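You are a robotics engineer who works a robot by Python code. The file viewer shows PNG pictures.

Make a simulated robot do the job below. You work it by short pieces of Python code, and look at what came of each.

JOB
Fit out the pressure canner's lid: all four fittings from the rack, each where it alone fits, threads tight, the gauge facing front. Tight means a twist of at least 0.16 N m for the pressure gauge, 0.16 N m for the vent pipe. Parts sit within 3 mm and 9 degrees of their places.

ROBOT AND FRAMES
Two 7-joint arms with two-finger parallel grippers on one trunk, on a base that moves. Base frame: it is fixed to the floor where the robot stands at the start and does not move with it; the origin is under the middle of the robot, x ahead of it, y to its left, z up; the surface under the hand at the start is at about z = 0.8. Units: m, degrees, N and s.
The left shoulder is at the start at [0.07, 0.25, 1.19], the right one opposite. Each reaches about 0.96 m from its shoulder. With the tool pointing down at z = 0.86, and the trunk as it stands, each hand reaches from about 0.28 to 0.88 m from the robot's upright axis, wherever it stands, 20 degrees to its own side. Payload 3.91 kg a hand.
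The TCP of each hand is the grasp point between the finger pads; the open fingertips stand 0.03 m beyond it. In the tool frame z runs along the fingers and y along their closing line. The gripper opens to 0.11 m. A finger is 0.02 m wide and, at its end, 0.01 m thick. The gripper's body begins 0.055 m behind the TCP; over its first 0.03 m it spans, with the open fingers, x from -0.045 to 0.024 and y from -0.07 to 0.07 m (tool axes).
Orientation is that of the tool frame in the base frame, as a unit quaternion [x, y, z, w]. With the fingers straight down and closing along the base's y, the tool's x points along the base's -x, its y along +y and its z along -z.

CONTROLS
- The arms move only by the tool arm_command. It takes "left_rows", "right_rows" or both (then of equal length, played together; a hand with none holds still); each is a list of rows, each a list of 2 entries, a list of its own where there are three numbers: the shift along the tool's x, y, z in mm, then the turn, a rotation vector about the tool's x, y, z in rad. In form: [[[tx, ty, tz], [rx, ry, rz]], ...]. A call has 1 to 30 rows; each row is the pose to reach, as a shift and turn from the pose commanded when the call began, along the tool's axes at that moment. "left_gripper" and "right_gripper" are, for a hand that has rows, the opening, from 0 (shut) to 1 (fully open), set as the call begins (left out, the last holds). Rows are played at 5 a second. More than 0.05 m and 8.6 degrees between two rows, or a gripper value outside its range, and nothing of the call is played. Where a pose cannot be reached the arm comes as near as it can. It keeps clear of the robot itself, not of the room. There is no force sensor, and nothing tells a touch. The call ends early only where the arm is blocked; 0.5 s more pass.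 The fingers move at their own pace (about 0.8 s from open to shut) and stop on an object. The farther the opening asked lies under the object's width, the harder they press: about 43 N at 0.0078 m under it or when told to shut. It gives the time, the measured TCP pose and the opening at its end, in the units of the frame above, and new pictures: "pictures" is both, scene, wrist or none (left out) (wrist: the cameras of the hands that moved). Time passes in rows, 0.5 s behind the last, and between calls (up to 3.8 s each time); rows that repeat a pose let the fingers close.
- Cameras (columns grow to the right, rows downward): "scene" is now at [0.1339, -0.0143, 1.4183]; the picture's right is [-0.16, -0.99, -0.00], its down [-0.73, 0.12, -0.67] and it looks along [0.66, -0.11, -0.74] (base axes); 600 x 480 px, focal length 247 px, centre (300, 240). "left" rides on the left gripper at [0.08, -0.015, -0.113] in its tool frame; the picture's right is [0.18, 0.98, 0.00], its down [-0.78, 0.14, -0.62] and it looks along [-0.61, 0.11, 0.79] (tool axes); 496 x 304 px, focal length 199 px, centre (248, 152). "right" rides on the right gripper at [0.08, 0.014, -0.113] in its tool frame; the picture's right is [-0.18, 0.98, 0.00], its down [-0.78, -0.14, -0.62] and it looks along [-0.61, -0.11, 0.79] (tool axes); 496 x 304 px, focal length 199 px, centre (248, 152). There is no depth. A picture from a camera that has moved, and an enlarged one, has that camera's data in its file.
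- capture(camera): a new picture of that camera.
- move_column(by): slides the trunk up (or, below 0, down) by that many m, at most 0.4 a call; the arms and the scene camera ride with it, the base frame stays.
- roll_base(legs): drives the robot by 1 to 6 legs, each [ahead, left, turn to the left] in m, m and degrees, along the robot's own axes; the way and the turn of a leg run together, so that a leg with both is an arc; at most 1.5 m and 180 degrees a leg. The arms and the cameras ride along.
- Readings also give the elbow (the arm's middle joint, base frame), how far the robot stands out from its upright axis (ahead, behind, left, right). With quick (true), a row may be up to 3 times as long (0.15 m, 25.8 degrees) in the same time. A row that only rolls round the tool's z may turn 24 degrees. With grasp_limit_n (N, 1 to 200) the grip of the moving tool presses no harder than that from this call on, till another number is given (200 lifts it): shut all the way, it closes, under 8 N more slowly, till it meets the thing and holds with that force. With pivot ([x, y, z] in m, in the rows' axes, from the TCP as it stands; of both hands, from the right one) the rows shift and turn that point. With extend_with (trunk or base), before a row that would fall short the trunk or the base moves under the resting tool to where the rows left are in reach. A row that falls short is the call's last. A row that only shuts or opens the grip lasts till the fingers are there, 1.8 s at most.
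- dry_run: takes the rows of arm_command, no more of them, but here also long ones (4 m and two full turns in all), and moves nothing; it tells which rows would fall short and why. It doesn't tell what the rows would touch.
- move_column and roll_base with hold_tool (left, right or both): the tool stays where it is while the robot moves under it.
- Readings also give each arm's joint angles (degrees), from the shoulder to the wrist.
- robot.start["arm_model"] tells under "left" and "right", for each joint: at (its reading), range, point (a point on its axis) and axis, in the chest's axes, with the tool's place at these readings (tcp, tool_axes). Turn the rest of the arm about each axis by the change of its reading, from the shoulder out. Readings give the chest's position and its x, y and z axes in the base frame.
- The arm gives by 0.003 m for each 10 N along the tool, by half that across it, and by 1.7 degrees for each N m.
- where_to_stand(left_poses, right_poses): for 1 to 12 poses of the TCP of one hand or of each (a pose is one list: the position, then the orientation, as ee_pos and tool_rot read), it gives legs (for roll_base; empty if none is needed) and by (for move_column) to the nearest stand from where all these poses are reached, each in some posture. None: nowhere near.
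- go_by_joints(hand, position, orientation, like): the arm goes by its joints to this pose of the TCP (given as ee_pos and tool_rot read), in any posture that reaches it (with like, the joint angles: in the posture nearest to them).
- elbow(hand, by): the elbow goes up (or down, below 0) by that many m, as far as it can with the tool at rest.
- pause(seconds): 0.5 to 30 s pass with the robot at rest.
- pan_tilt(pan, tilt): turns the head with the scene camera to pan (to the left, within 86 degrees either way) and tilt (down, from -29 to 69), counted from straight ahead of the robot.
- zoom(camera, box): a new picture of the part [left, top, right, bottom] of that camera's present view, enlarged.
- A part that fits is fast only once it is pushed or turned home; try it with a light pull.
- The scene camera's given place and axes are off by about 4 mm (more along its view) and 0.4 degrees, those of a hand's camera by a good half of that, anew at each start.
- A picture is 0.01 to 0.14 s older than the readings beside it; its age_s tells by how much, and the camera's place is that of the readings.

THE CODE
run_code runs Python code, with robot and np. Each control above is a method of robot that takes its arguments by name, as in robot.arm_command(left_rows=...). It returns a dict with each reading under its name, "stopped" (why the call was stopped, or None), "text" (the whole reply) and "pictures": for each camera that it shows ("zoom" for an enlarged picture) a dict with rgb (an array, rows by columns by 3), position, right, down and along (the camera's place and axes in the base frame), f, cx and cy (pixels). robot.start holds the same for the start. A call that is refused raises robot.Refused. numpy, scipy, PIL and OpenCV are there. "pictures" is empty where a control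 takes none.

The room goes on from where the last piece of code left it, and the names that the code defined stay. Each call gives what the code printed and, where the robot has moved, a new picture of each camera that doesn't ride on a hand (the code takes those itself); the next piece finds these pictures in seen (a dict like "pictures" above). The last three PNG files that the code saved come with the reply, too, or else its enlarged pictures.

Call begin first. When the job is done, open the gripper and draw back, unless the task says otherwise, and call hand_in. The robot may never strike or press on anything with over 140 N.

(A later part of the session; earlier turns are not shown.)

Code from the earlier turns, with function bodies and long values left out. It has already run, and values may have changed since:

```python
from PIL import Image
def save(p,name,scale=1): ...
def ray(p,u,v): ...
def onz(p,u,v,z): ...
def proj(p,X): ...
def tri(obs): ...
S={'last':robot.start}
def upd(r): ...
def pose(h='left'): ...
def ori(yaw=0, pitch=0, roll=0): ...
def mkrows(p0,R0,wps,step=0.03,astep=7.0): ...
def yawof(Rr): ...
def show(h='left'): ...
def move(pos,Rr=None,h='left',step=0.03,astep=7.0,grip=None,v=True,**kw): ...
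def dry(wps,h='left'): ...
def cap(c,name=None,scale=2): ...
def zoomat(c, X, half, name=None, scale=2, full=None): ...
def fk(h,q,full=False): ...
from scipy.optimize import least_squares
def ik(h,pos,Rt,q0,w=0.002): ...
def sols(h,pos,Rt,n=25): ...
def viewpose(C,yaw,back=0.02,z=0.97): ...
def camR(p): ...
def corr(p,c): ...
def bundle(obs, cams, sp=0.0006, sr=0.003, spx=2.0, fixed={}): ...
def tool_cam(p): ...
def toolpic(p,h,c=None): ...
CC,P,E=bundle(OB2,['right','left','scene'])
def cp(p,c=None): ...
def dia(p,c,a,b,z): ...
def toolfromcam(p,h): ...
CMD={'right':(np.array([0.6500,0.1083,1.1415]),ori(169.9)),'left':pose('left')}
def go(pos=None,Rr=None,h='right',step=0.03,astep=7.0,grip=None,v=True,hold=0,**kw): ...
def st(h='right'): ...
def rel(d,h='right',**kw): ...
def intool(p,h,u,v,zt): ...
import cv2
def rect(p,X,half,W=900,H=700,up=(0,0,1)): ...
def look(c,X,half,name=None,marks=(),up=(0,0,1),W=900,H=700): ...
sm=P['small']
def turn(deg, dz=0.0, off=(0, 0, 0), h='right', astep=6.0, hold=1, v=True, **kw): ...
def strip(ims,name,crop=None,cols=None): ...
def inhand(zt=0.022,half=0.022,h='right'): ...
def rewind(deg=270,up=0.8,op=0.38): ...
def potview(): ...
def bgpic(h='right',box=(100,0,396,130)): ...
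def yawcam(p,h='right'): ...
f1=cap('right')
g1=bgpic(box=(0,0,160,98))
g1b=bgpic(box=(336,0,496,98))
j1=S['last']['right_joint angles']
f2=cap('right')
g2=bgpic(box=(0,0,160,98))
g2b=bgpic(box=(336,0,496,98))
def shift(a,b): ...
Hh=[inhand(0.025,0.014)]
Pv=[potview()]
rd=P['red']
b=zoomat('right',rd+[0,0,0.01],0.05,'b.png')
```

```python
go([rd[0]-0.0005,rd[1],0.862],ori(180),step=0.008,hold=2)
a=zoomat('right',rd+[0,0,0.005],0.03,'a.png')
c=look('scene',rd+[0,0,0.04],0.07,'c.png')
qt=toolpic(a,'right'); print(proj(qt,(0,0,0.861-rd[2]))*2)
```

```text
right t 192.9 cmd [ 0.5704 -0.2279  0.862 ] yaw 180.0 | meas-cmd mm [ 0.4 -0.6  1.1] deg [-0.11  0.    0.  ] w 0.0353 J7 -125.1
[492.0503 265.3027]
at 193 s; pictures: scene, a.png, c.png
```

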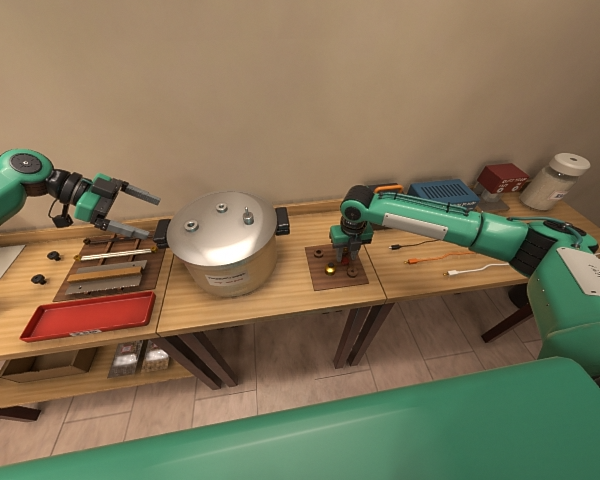

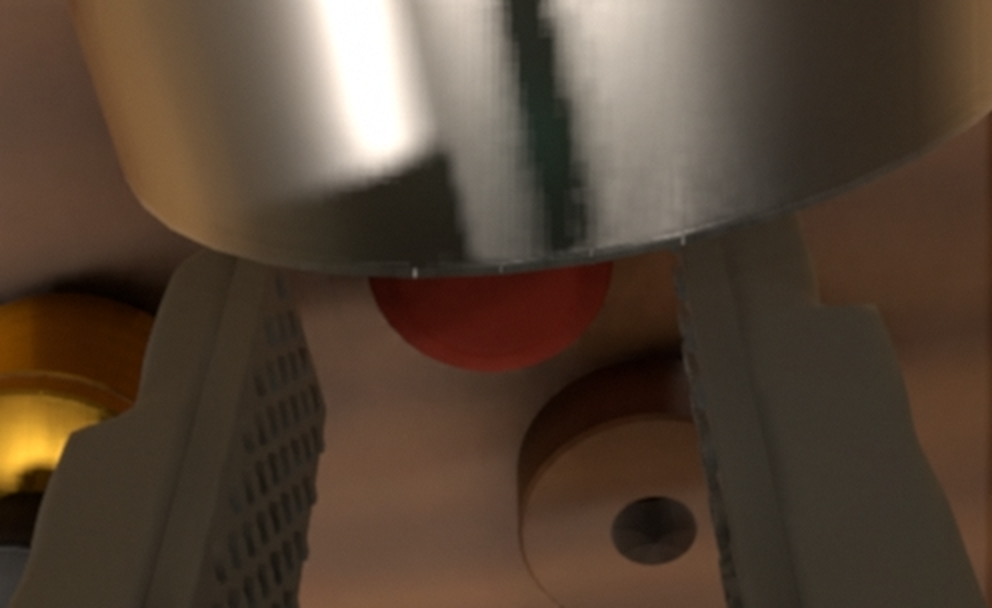

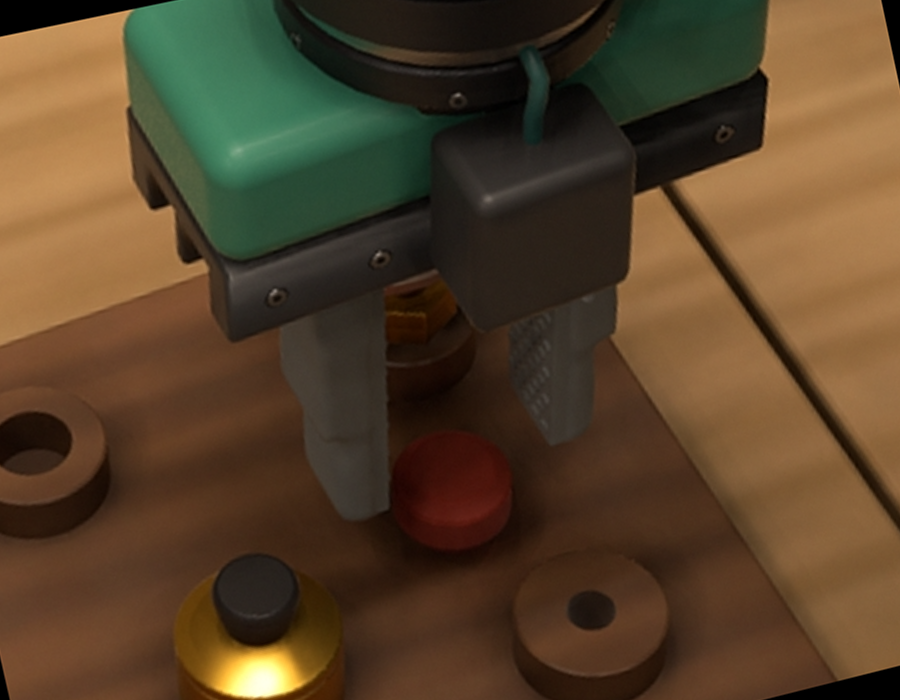

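```python
go([rd[0]-0.0005,rd[1],0.8465],ori(180),step=0.005,hold=2)
a=look('scene',rd+[0,0,0.0],0.04,'a.png')
go(grip=0.0,hold=6,grasp_limit_n=20)
b=look('scene',rd+[0,0,0.0],0.04,'b.png')
rel([-3,0,40],step=0.008)
rel([-10,0,60],step=0.02)
c=inhand(0.025,0.022);save(c,'c.png',2)
```

```text
right t 194.2 cmd [ 0.5704 -0.2279  0.8465] yaw 180.0 | meas-cmd mm [ 0.8  0.9 -0.8] deg [-0.11  0.    0.  ] w 0.0353 J7 -125.4
right t 196.4 cmd [ 0.5704 -0.2279  0.8465] yaw 180.0 | meas-cmd mm [ 1.   0.4 -0.5] deg [ 0.11  0.23 -0.23] w 0.0239 J7 -125.6
right t 198.0 cmd [ 0.5674 -0.2279  0.8865] yaw 180.0 | meas-cmd mm [ 1.2 -1.  -1.3] deg [ 0.11  0.23 -0.23] w 0.0239 J7 -124.5
right t 200.0 cmd [ 0.5574 -0.2279  0.9465] yaw 180.0 | meas-cmd mm [-0.2  0.6 -1.4] deg [ 0.11  0.23 -0.23] w 0.0239 J7 -122.2
at 200 s; pictures: scene, a.png, b.png, c.png
```

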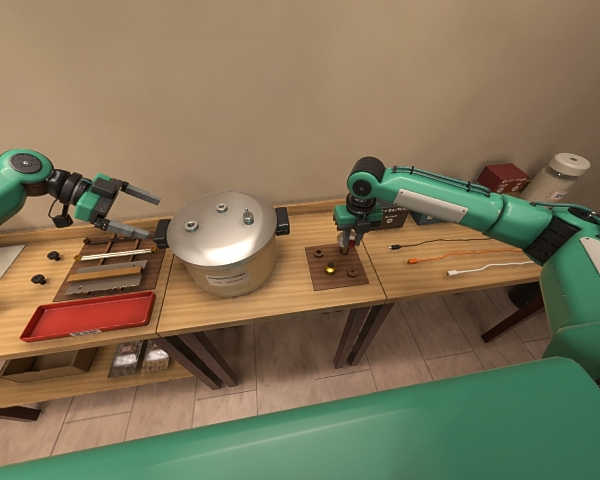

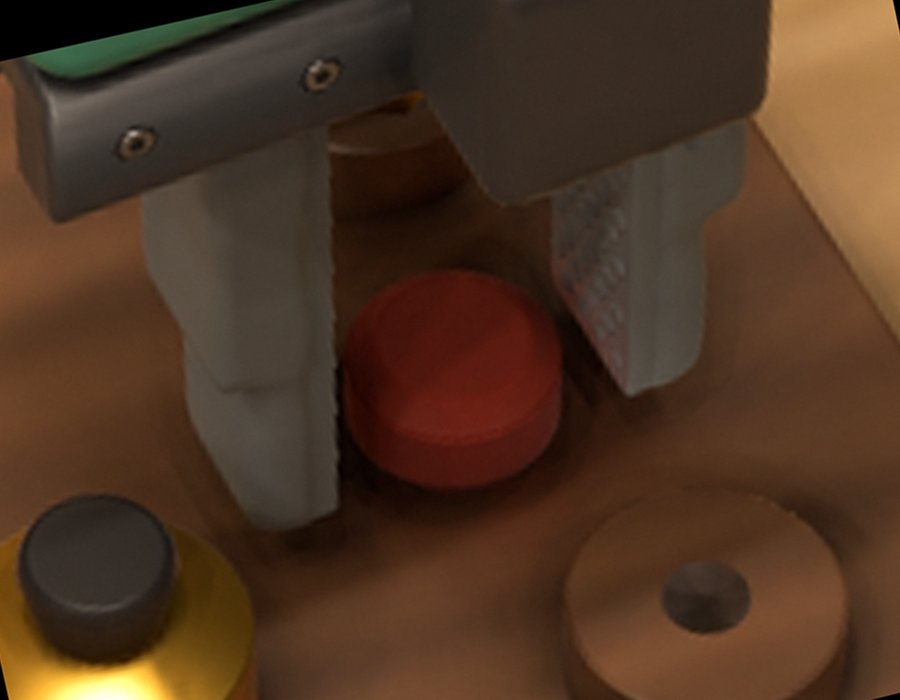

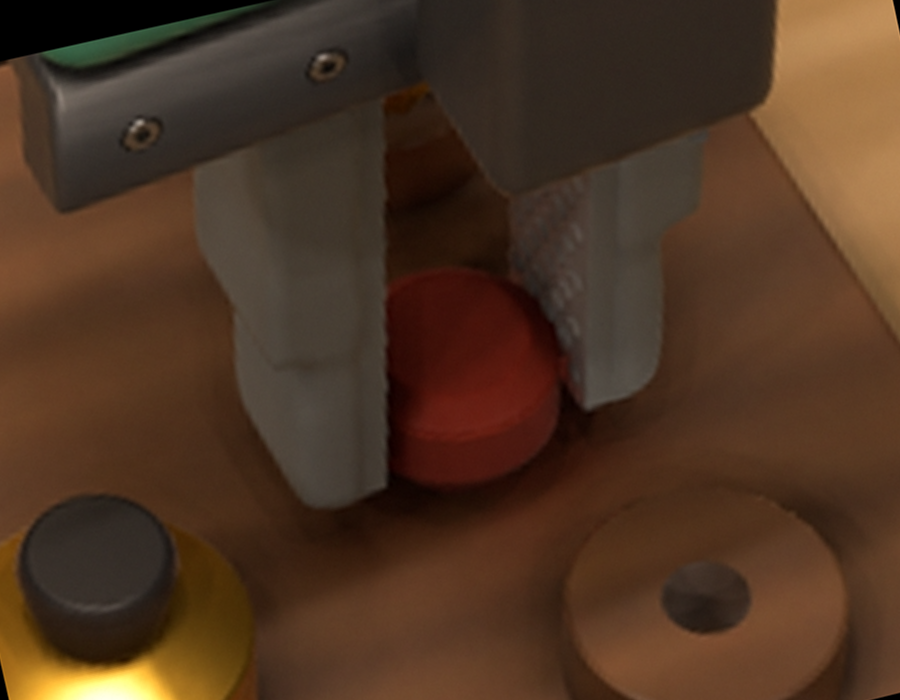

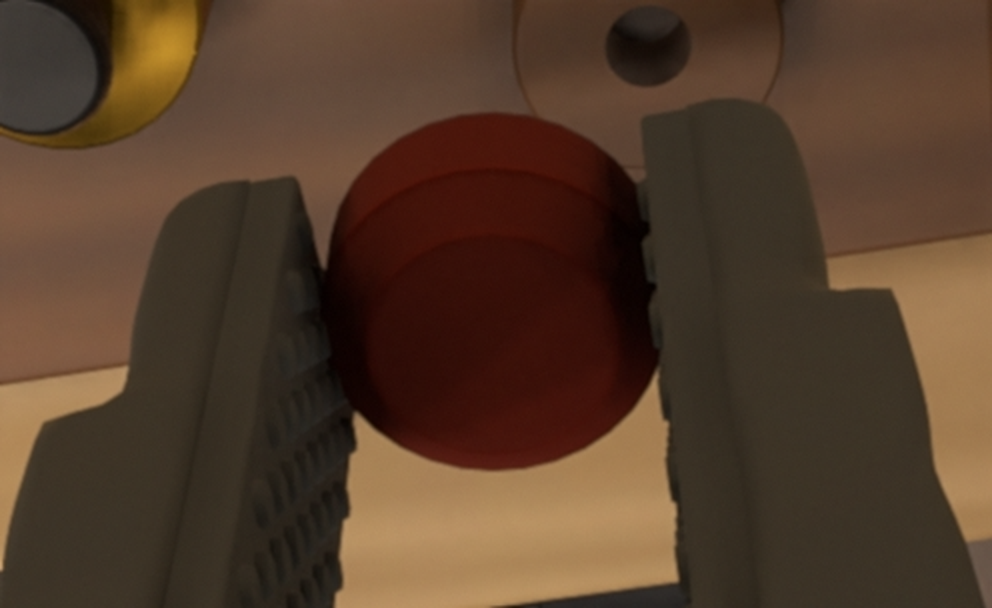

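```python
go([0.62,0.35,1.045],ori(-90,50),'left')
bg=P['big']
go([0.56,-0.22,1.125],ori(180))
go([bg[0],bg[1],1.125],ori(180))
go([bg[0],bg[1],1.06],ori(180),step=0.01,hold=2)
print(S['last']['right_joint angles'],S['last']['right_elbow'])
a=look('left',bg+[0,0,0.015],0.035,'a.png')
b=look('scene',bg+[0,0,0.015],0.035,'b.png')
```

```text
left t 201.1 cmd [0.62  0.35  1.045] yaw -90.0 | meas-cmd mm [-2.  -2.3 -1.2] deg [ 0.13 -0.07 -0.15] w 0.1101 J7 -74.6
right t 202.8 cmd [ 0.56  -0.22   1.125] yaw 180.0 | meas-cmd mm [ 0.8  0.9 -0.2] deg [ 0.11  0.23 -0.23] w 0.0239 J7 -119.1
right t 206.7 cmd [0.613  0.1879 1.125 ] yaw 180.0 | meas-cmd mm [-1.9  1.8 -0.6] deg [-0.   -0.11  0.  ] w 0.0239 J7 -111.2
right t 209.4 cmd [0.613  0.1879 1.06  ] yaw 180.0 | meas-cmd mm [-1.4 -0.9 -0.3] deg [-0.   -0.11  0.  ] w 0.0239 J7 -110.5
[91.7, -11.0, -85.9, 58.6, 89.2, -93.9, -110.5] [0.459, -0.1551, 1.2258]
at 209 s; pictures: scene, a.png, b.png
```

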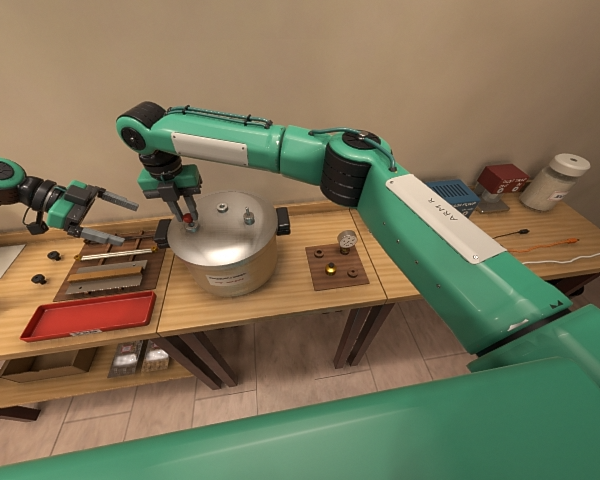

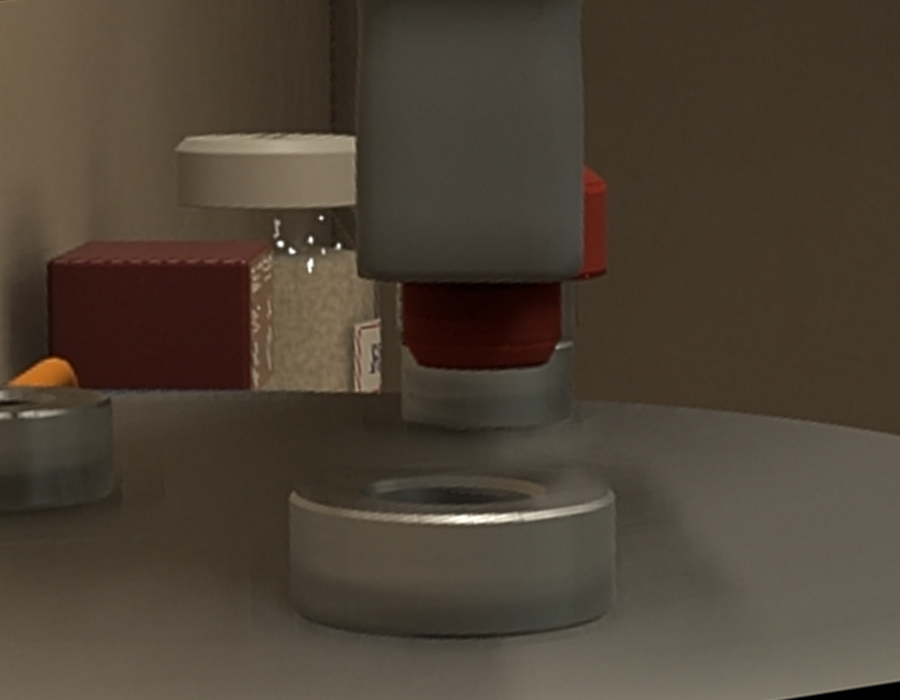

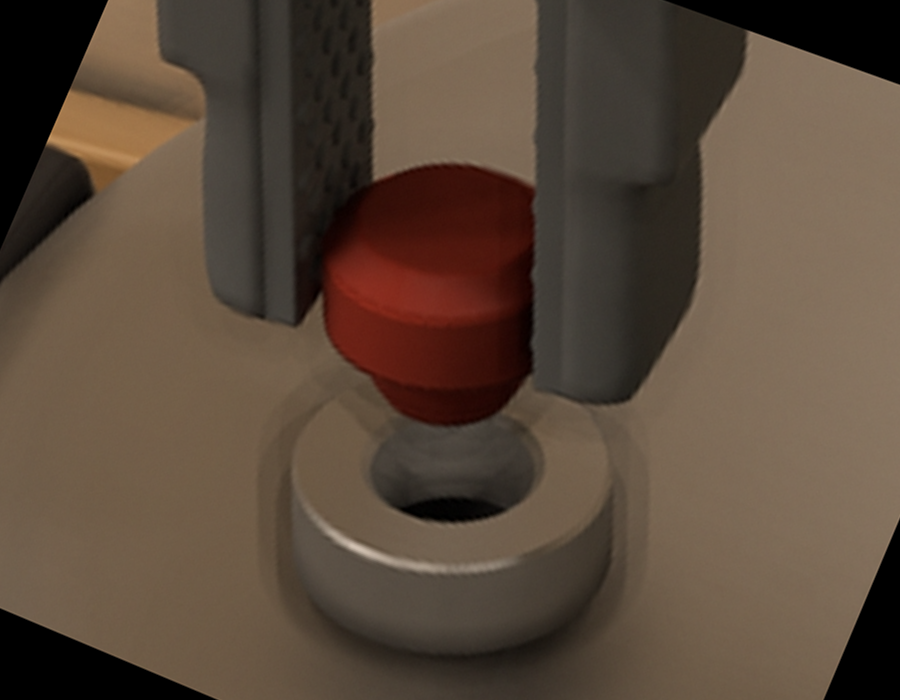

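```python
rel([2.6,0.9,-11.5],step=0.003,hold=2)
a=look('left',bg+[0,0,0.005],0.025,'a.png')
b=look('scene',bg+[0,0,0.005],0.03,'b.png')
```

```text
right t 210.8 cmd [0.6156 0.1888 1.0485] yaw 180.0 | meas-cmd mm [-1.   1.3 -0.2] deg [-0.   -0.11  0.  ] w 0.0239 J7 -111.0
at 211 s; pictures: scene, a.png, b.png
```

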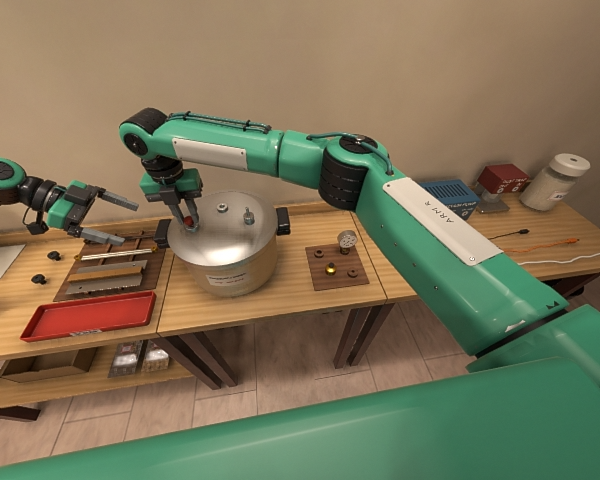

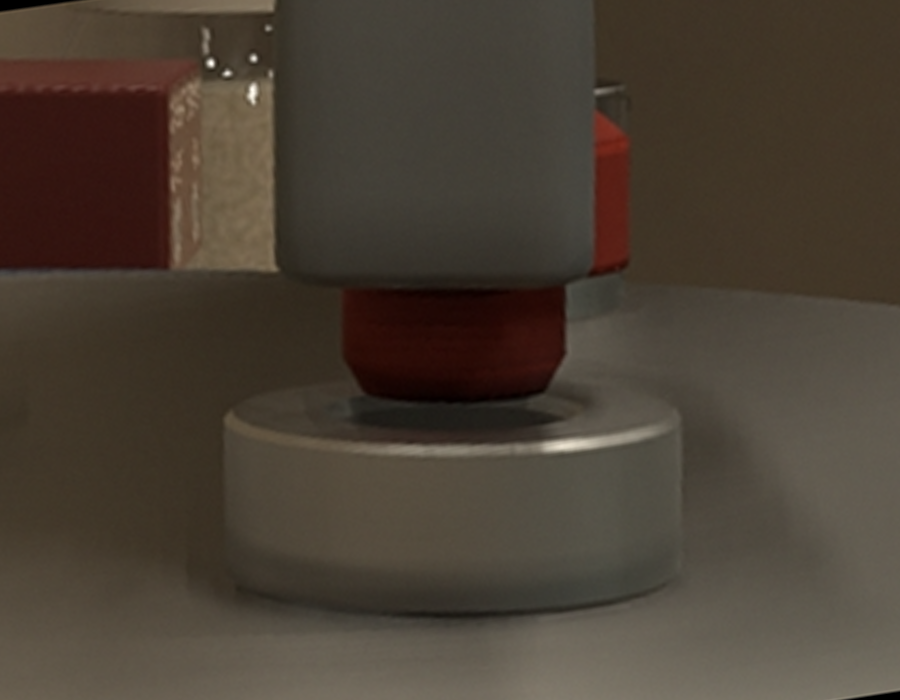

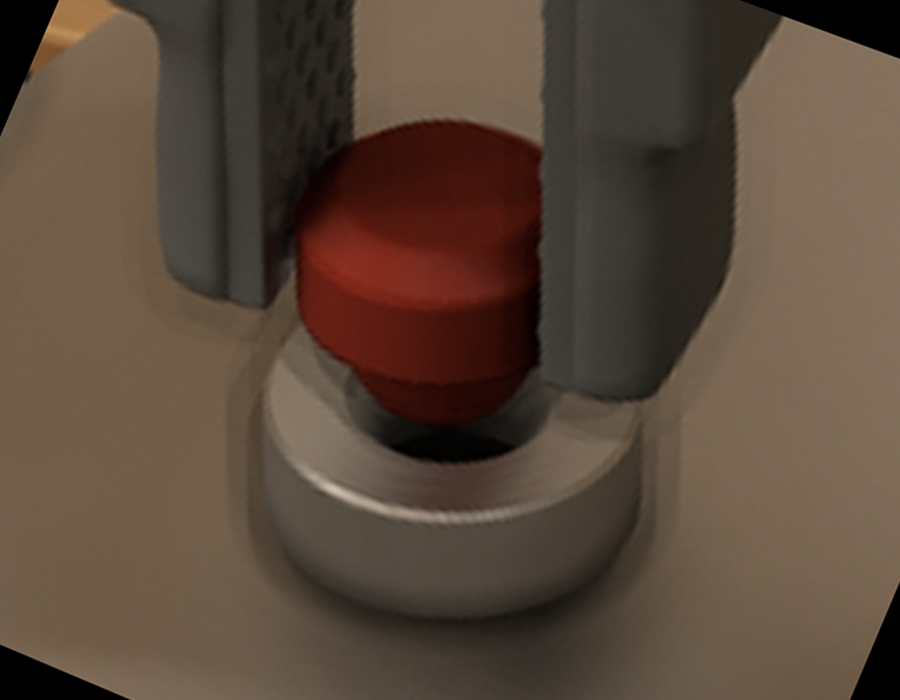

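```python
rel([0,-0.6,-0.5],hold=2)
b0=look('scene',bg+[0,0,0.005],0.03)
rel([0,0,-4],step=0.001,hold=2)
a=look('left',bg+[0,0,0.005],0.025,'a.png')
b=look('scene',bg+[0,0,0.005],0.03);strip([b0,b],'b.png',(150,0,750,700))
```

```text
right t 211.5 cmd [0.6156 0.1882 1.048 ] yaw 180.0 | meas-cmd mm [-0.7 -0.4 -0.8] deg [-0.   -0.11  0.  ] w 0.0239 J7 -111.2
right t 213.0 cmd [0.6156 0.1882 1.044 ] yaw 180.0 | meas-cmd mm [-1.   1.   1.2] deg [-0.   -0.    0.11] w 0.0239 J7 -111.3
at 213 s; pictures: scene, a.png, b.png
```

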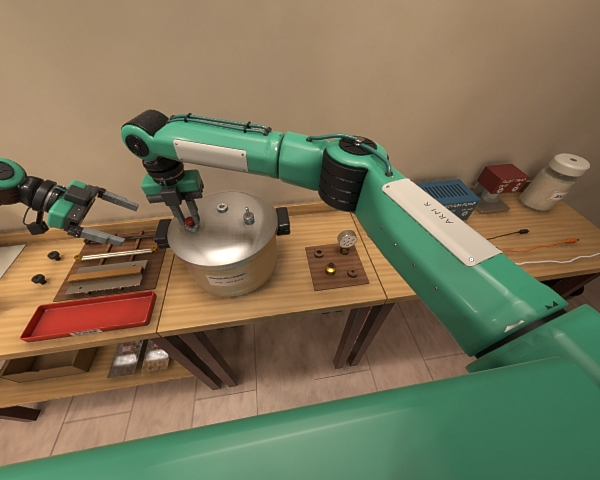

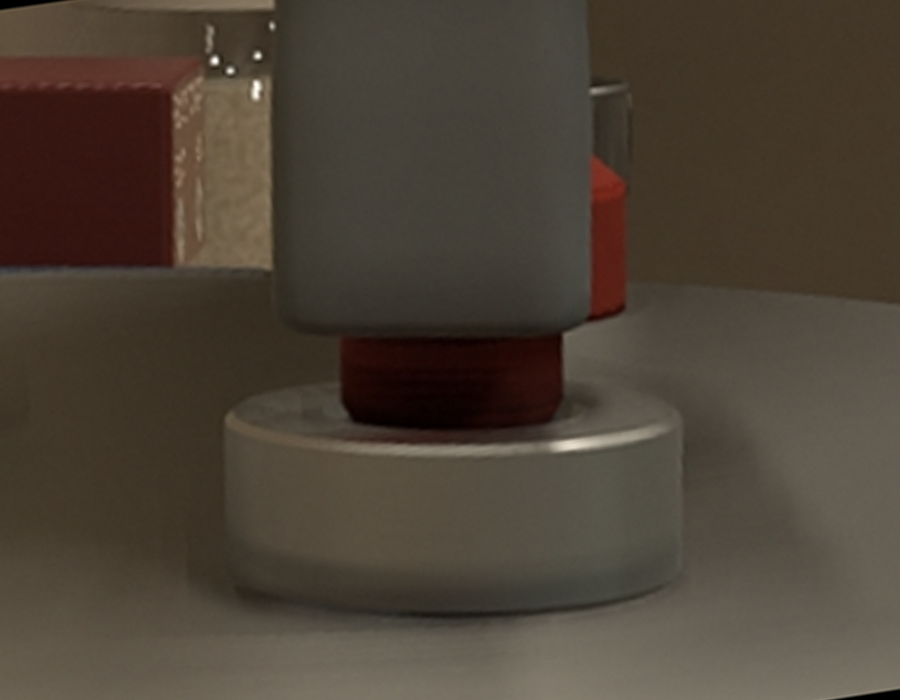

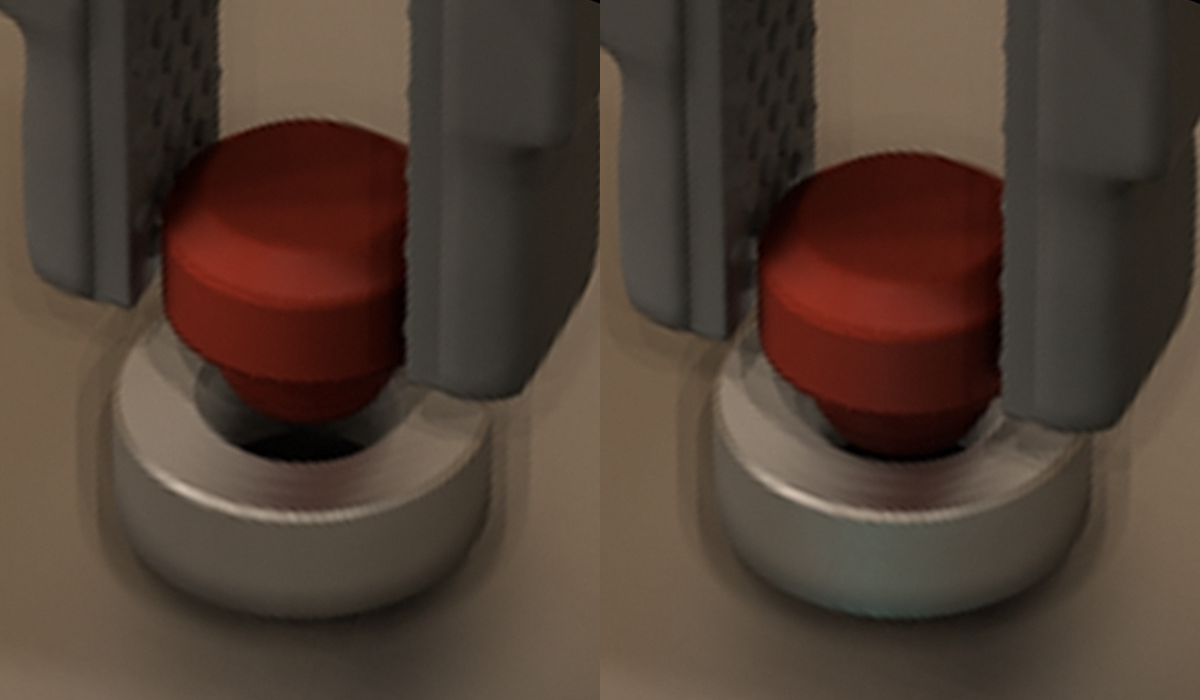

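```python
go(grip=0.0,hold=2,grasp_limit_n=40)
L=[]
for k in range(3):
    rel([0,0,-2.7],step=0.001,hold=1)
    L.append(look('left',bg+[0,0,0.005],0.025))
strip(L,'a.png',(200,100,700,650))
```

```text
right t 213.7 cmd [0.6156 0.1882 1.044 ] yaw 180.0 | meas-cmd mm [-0.9  1.1  1.1] deg [-0.23  0.34  0.  ] w 0.0232 J7 -111.6
right t 214.6 cmd [0.6156 0.1882 1.0413] yaw 180.0 | meas-cmd mm [-1.4  0.1  3.1] deg [-0.11  0.11  0.11] w 0.0232 J7 -111.4
right t 215.6 cmd [0.6156 0.1882 1.0386] yaw 180.0 | meas-cmd mm [-0.5 -0.   4.3] deg [-0.11  0.23  0.11] w 0.0232 J7 -111.6
right t 216.5 cmd [0.6156 0.1882 1.0359] yaw 180.0 | meas-cmd mm [-1.4 -0.3  5.6] deg [-0.11  0.11  0.11] w 0.0232 J7 -111.5
at 217 s; pictures: scene, a.png
```

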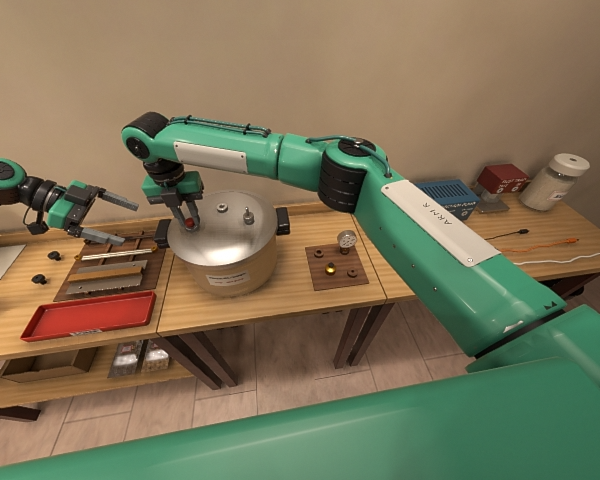

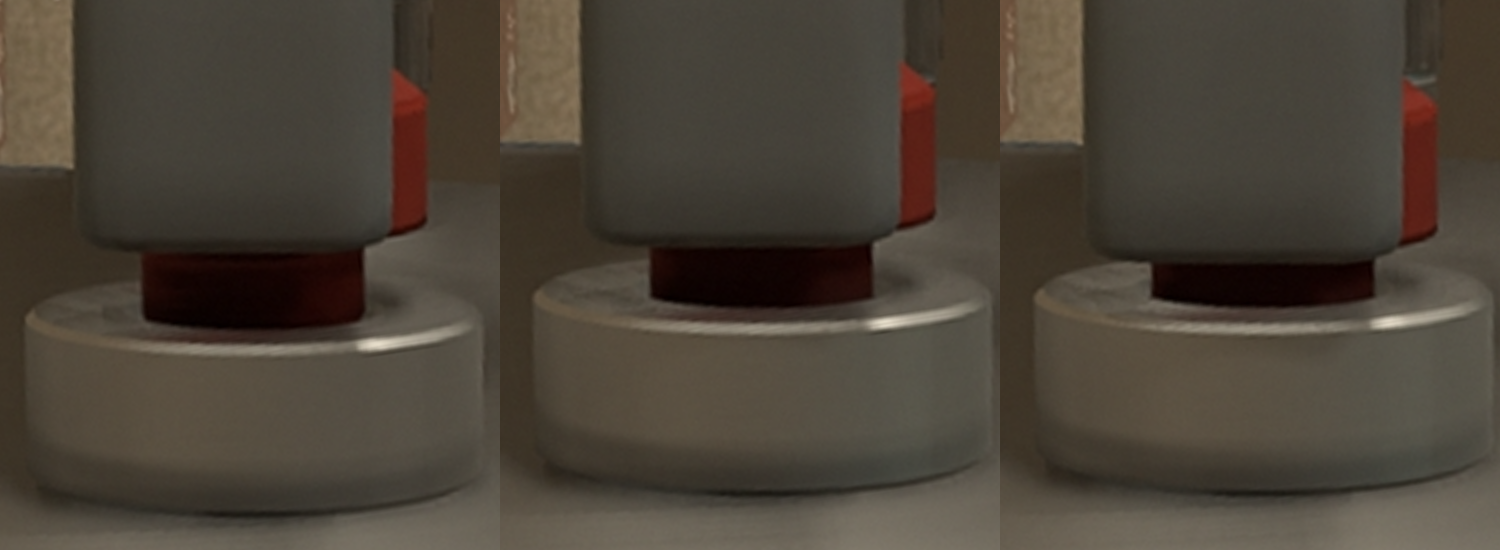

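```python
L=[]
for k in range(3):
    rel([0,0,-2.2],step=0.001,hold=1)
    L.append(look('left',bg+[0,0,0.005],0.025))
strip(L,'a.png',(200,100,700,650))
```

```text
right t 217.6 cmd [0.6156 0.1882 1.0337] yaw 180.0 | meas-cmd mm [-0.7  1.1  4.2] deg [-0.11  0.11  0.11] w 0.0232 J7 -111.4
right t 218.4 cmd [0.6156 0.1882 1.0315] yaw 180.0 | meas-cmd mm [-0.8  1.1  6. ] deg [-0.   -0.    0.11] w 0.0232 J7 -111.4
right t 219.3 cmd [0.6156 0.1882 1.0293] yaw 180.0 | meas-cmd mm [-0.9  1.1  8.1] deg [-0.   -0.11  0.11] w 0.0232 J7 -111.5
at 219 s; pictures: scene, a.png
```

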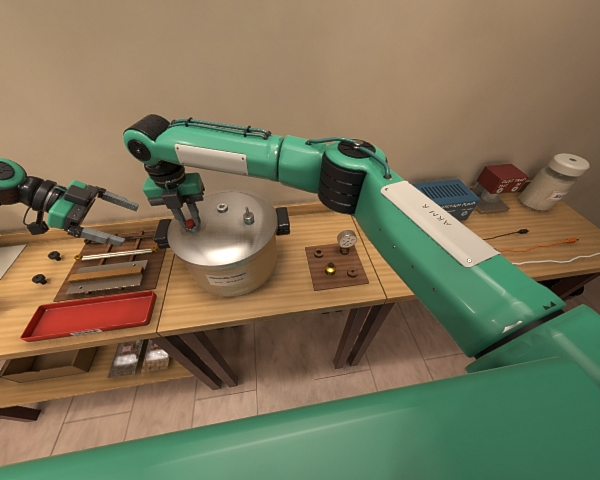

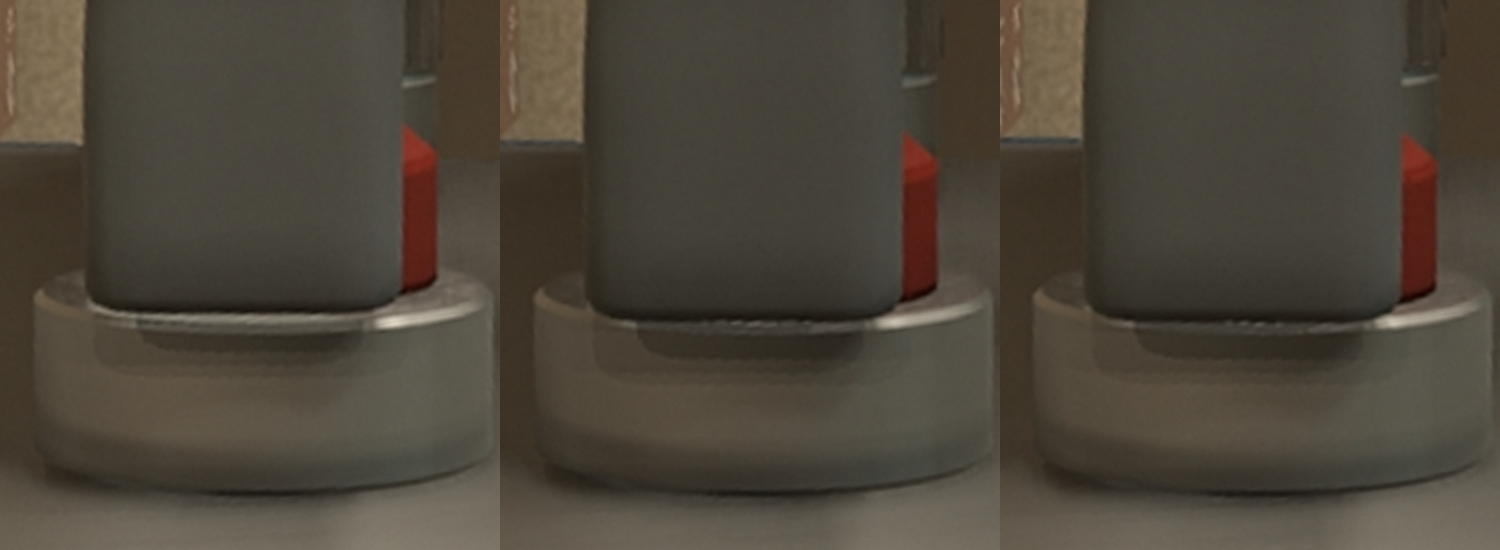

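```python
rel([0,0,8],step=0.002,hold=1)
L=[look('left',bg+[0,0,0.005],0.025)]
rel([0,0,1.8],step=0.001,hold=2)
L.append(look('left',bg+[0,0,0.005],0.025))
rel([0,0,-2.5],step=0.001,hold=1)
go(grip=0.36,hold=3)
rel([0,0,35],step=0.01,hold=1)
L.append(look('left',bg+[0,0,0.005],0.025))
strip(L,'a.png',(200,100,700,650))
b=look('scene',bg+[0,0,0.005],0.03,'b.png')
```

```text
right t 220.6 cmd [0.6156 0.1882 1.0373] yaw 180.0 | meas-cmd mm [-0.7  1.2  0.1] deg [-0.23  0.23  0.11] w 0.0232 J7 -111.4
right t 221.5 cmd [0.6156 0.1882 1.0391] yaw 180.0 | meas-cmd mm [-0.7  1.2 -1.7] deg [-0.23  0.23  0.11] w 0.0232 J7 -111.2
right t 222.4 cmd [0.6156 0.1882 1.0366] yaw 180.0 | meas-cmd mm [-0.8  1.2  0.9] deg [-0.11  0.11  0.11] w 0.0232 J7 -111.2
right t 223.6 cmd [0.6156 0.1882 1.0366] yaw 180.0 | meas-cmd mm [-1.8  1.9 -1. ] deg [-0.23  0.23  0.11] w 0.0391 J7 -111.2
right t 225.1 cmd [0.6156 0.1882 1.0716] yaw 180.0 | meas-cmd mm [-1.9 -0.6  0.7] deg [-0.23  0.11  0.11] w 0.0391 J7 -111.4
at 225 s; pictures: scene, a.png, b.png
```

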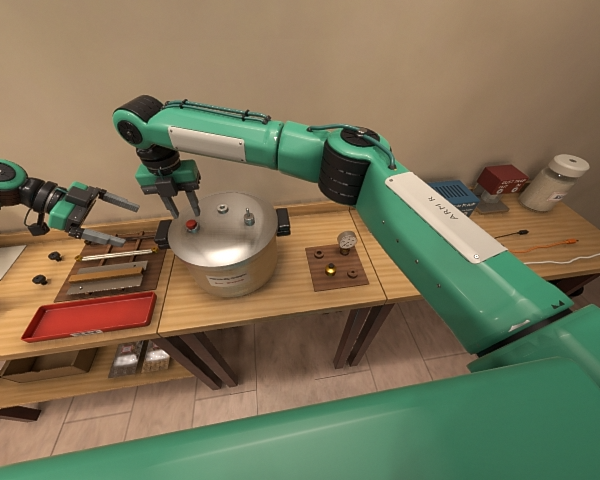

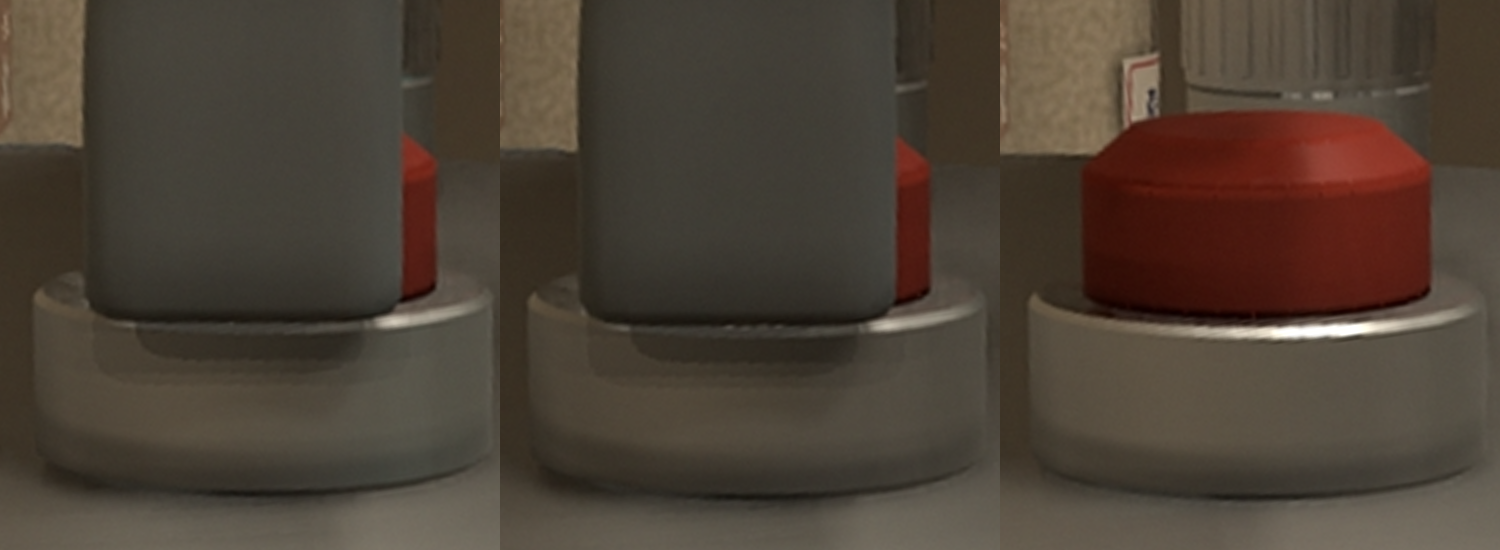

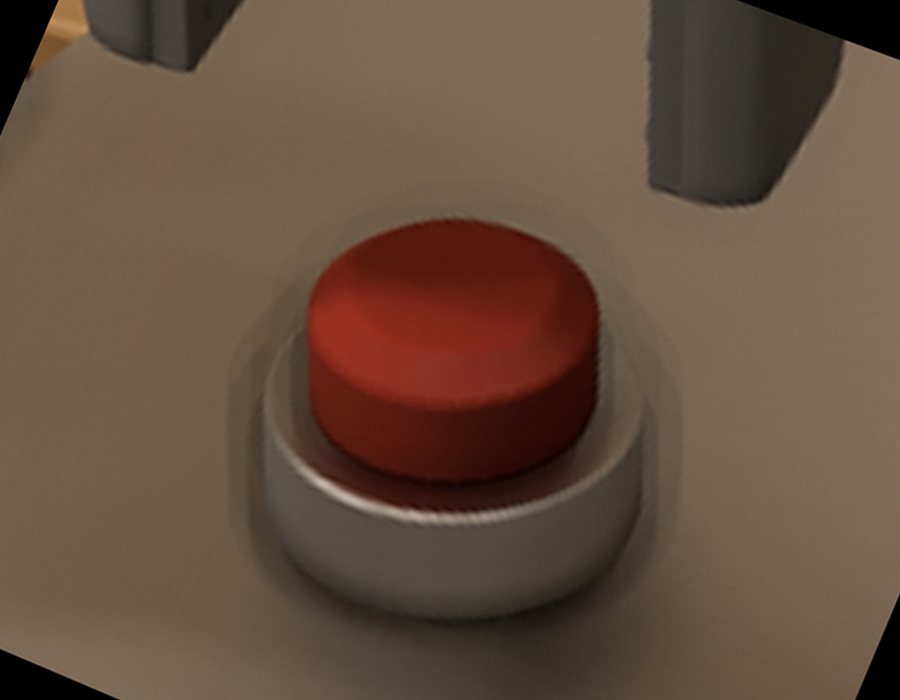

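```python
go([bg[0],bg[1],1.13],ori(180))
G=np.array([0.620,-0.2405,0.8686])
go([0.60,-0.2,1.13],ori(120))
go([0.62,-0.2405,0.96],ori(90),grip=0.5,hold=2)
print(S['last']['right_joint angles'],S['last']['right_elbow'])
ga=zoomat('right',G,0.045,'a.png')
gs=look('scene',G+[0,0,-0.015],0.05,'c.png')
go([0.62,-0.2405,0.96],ori(0),v=False)
go([0.62,-0.2405,0.96],ori(-88),hold=2)
gb=zoomat('right',G,0.045,'b.png')
```

```text
right t 225.9 cmd [0.613  0.1879 1.13  ] yaw 180.0 | meas-cmd mm [-1.5  0.9  2. ] deg [-0.23  0.23  0.11] w 0.0391 J7 -111.9
right t 229.0 cmd [ 0.6  -0.2   1.13] yaw 120.0 | meas-cmd mm [-0.7  0.  -1.4] deg [-0.07 -0.36 -0.16] w 0.0391 J7 -62.2
right t 230.8 cmd [ 0.62   -0.2405  0.96  ] yaw 90.0 | meas-cmd mm [-0.5 -0.3 -1.4] deg [-0.   -0.    0.16] w 0.055 J7 -39.2
[80.4, 44.3, -86.7, 95.2, 82.7, -87.1, -39.2] [0.3649, -0.5148, 1.1705]
right t 237.2 cmd [ 0.62   -0.2405  0.96  ] yaw -88.0 | meas-cmd mm [0.1 0.8 0.8] deg [-0.08  0.08 -0.06] w 0.055 J7 138.3
at 237 s; pictures: scene, a.png, c.png, b.png
```

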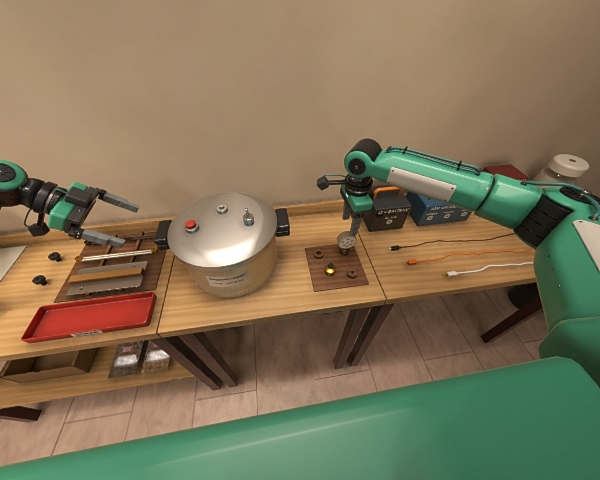

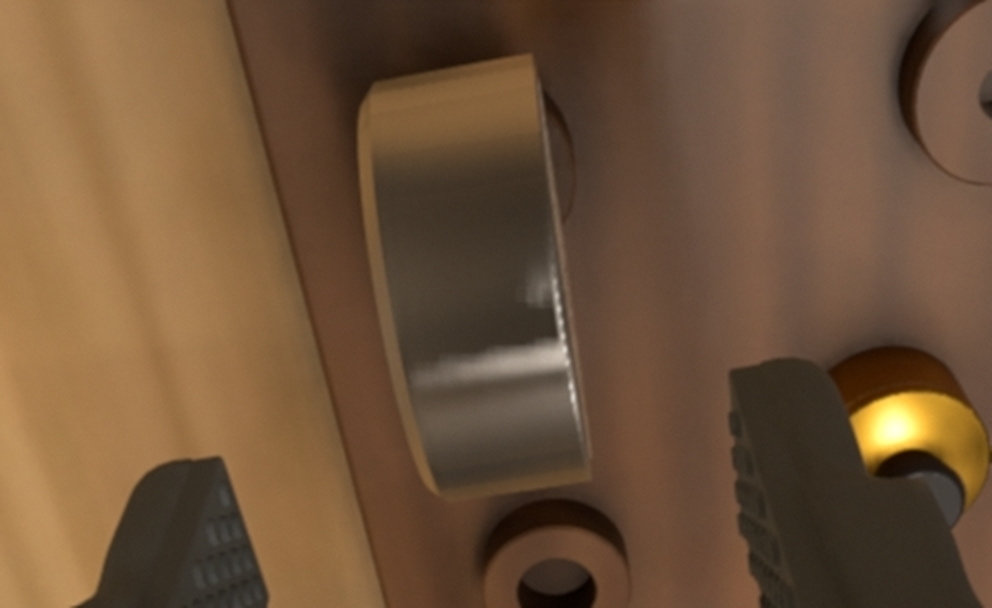

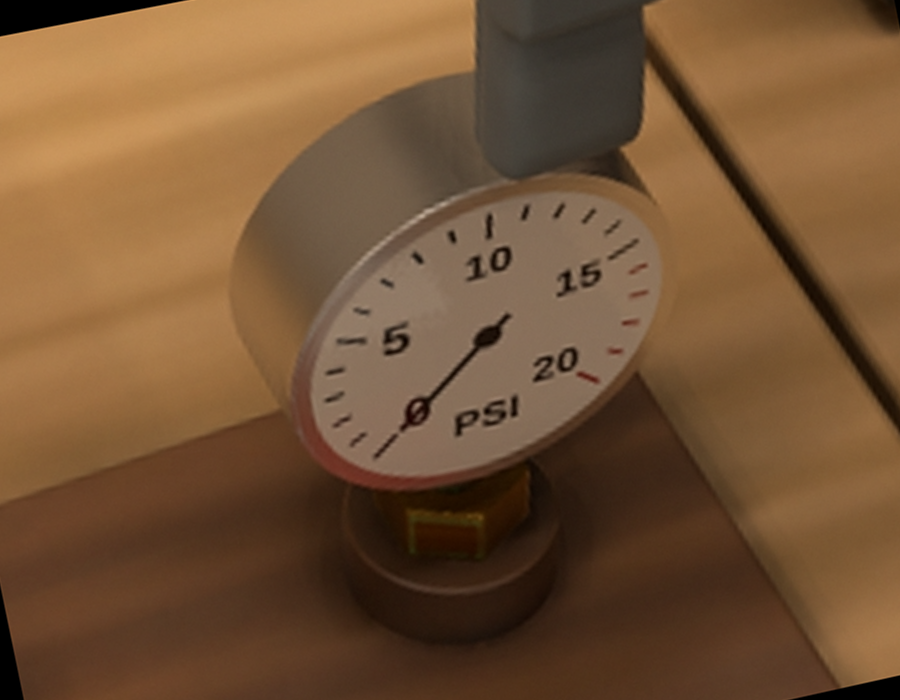

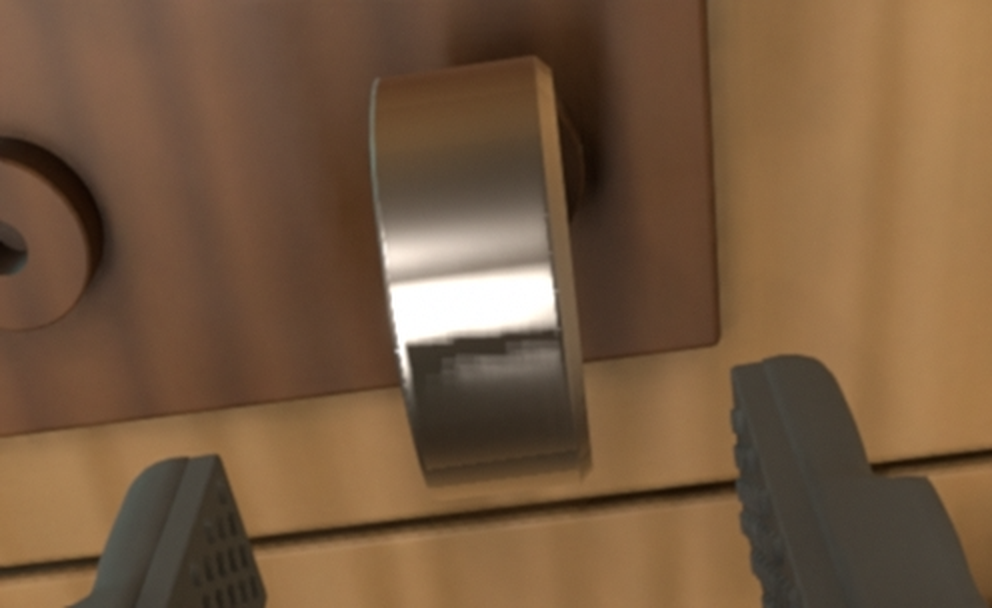

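```python
def gcirc(par,s,n=720):
    cx,cy,cz,r,yw=par[:5]; nrm=np.array([-np.cos(yw),-np.sin(yw),0]); t=np.array([-np.sin(yw),np.cos(yw),0])
    a=np.linspace(0,2*np.pi,n); return np.array([cx,cy,cz])+s*nrm+r*(np.outer(np.cos(a),t)+np.outer(np.sin(a),[0,0,1]))
def tang(par,s,o):
    cx,cy,cz,r,yw=par[:5]; nrm=np.array([-np.cos(yw),-np.sin(yw),0]); t=np.array([-np.sin(yw),np.cos(yw),0]); c=np.array([cx,cy,cz])
    d=o-c; a0=np.arctan2(d[2],d@t); D=np.hypot(d[2],d@t); da=np.arccos(r/D)
    return [c+s*nrm+r*(np.cos(a)*t+np.sin(a)*np.array([0,0,1])) for a in (a0-da,a0+da)]
qa,qb=cp(ga),cp(gb)
def f(par):
    res=[]
    for q,s,pts in [(qa,par[5],[(532,55),(590,481)]),(qa,-par[5],[(373,83),(440,497)]),(qb,par[5],[(376,80),(427,486)]),(qb,-par[5],[(535,56),(582,478)])]:
        T=sorted([proj(q,X)*2 for X in tang(par,s,q['position'])],key=lambda x:x[1])
        res+=list((np.array(T)-pts).ravel())
    return res
s=least_squares(f,[0.62,-0.24,0.8686,0.027,0,0.01],x_scale=0.001);print(s.x,np.degrees(s.x[4]),np.round(s.fun,1))
GP=s.x
# heading from the dial's ticks in the scene picture
print('holder',onz(gs,450,516,0.8183))
def onplane(q,u,v,p0,n):
    o,d=ray(q,u,v);return o+d*((p0-o)@n)/(d@n)
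A=onz(gs,374,457,0.852);Bq=onz(gs,599,381,0.852);print(A,Bq,np.degrees(np.arctan2(-(A-Bq)[0],(A-Bq)[1])))
A=onz(gs,337,341,0.877);Bq=onz(gs,639,241,0.877);print(A,Bq,np.degrees(np.arctan2(-(A-Bq)[0],(A-Bq)[1])))
```

```text
[ 0.6197 -0.2404  0.8701  0.0292 -0.0156  0.0113] -0.8961744674470584 [ 1.5  2.2 -1.8 -5.3 -0.1  2.  -0.3 -0.2 -1.6 -3.2  2.2  7.2  1.7 -1.2
 -2.9 -1.5]
holder [ 0.619  -0.24    0.8183]
[ 0.6074 -0.2228  0.852 ] [ 0.6069 -0.2578  0.852 ] -0.7890890703671041
[ 0.6089 -0.2182  0.877 ] [ 0.6083 -0.2642  0.877 ] -0.7782392343160591
at 237 s; pictures: none, as the robot has not moved
```

```python
turn(-177.2,0,astep=12,hold=1)
go([0.6195,-0.2404,0.915],ori(89.2),step=0.01,grip=0.42,hold=1)
go([0.6195,-0.2404,0.887],ori(89.2),step=0.007,hold=2)
a=zoomat('right',G+[0,0,0.01],0.045,'a.png')
c=look('scene',G+[0,0,-0.015],0.05,'c.png')
qt=toolpic(a,'right')
par=GP.copy();par[:3]=[0,0,0.886-0.870]
for s_ in (0.0113,-0.0113):
    c0=np.array([0,s_,0.886-0.870]);o=qt['position'];d=o-c0;a0=np.arctan2(d[2],d[0]);da=np.arccos(0.0292/np.hypot(d[0],d[2]))
    print([np.round(proj(qt,c0+0.0292*np.array([np.cos(t),0,np.sin(t)]))*2) for t in (a0-da,a0+da)])
```

```text
right t 240.6 cmd [ 0.62   -0.2405  0.96  ] yaw 89.2 | meas-cmd mm [0.6 0.8 0.4] deg [ 0.08 -0.08  0.31] w 0.055 J7 -38.7
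right t 242.0 cmd [ 0.6195 -0.2404  0.915 ] yaw 89.2 | meas-cmd mm [ 0.1 -1.  -3.1] deg [0.   0.   0.31] w 0.046 J7 -38.9
right t 243.6 cmd [ 0.6195 -0.2404  0.887 ] yaw 89.2 | meas-cmd mm [ 0.7  0.7 -1. ] deg [0.   0.   0.31] w 0.046 J7 -39.4
[array([582., 440.]), array([526.,  53.])]
[array([435., 459.]), array([374.,  80.])]
at 244 s; pictures: scene, a.png, c.png
```

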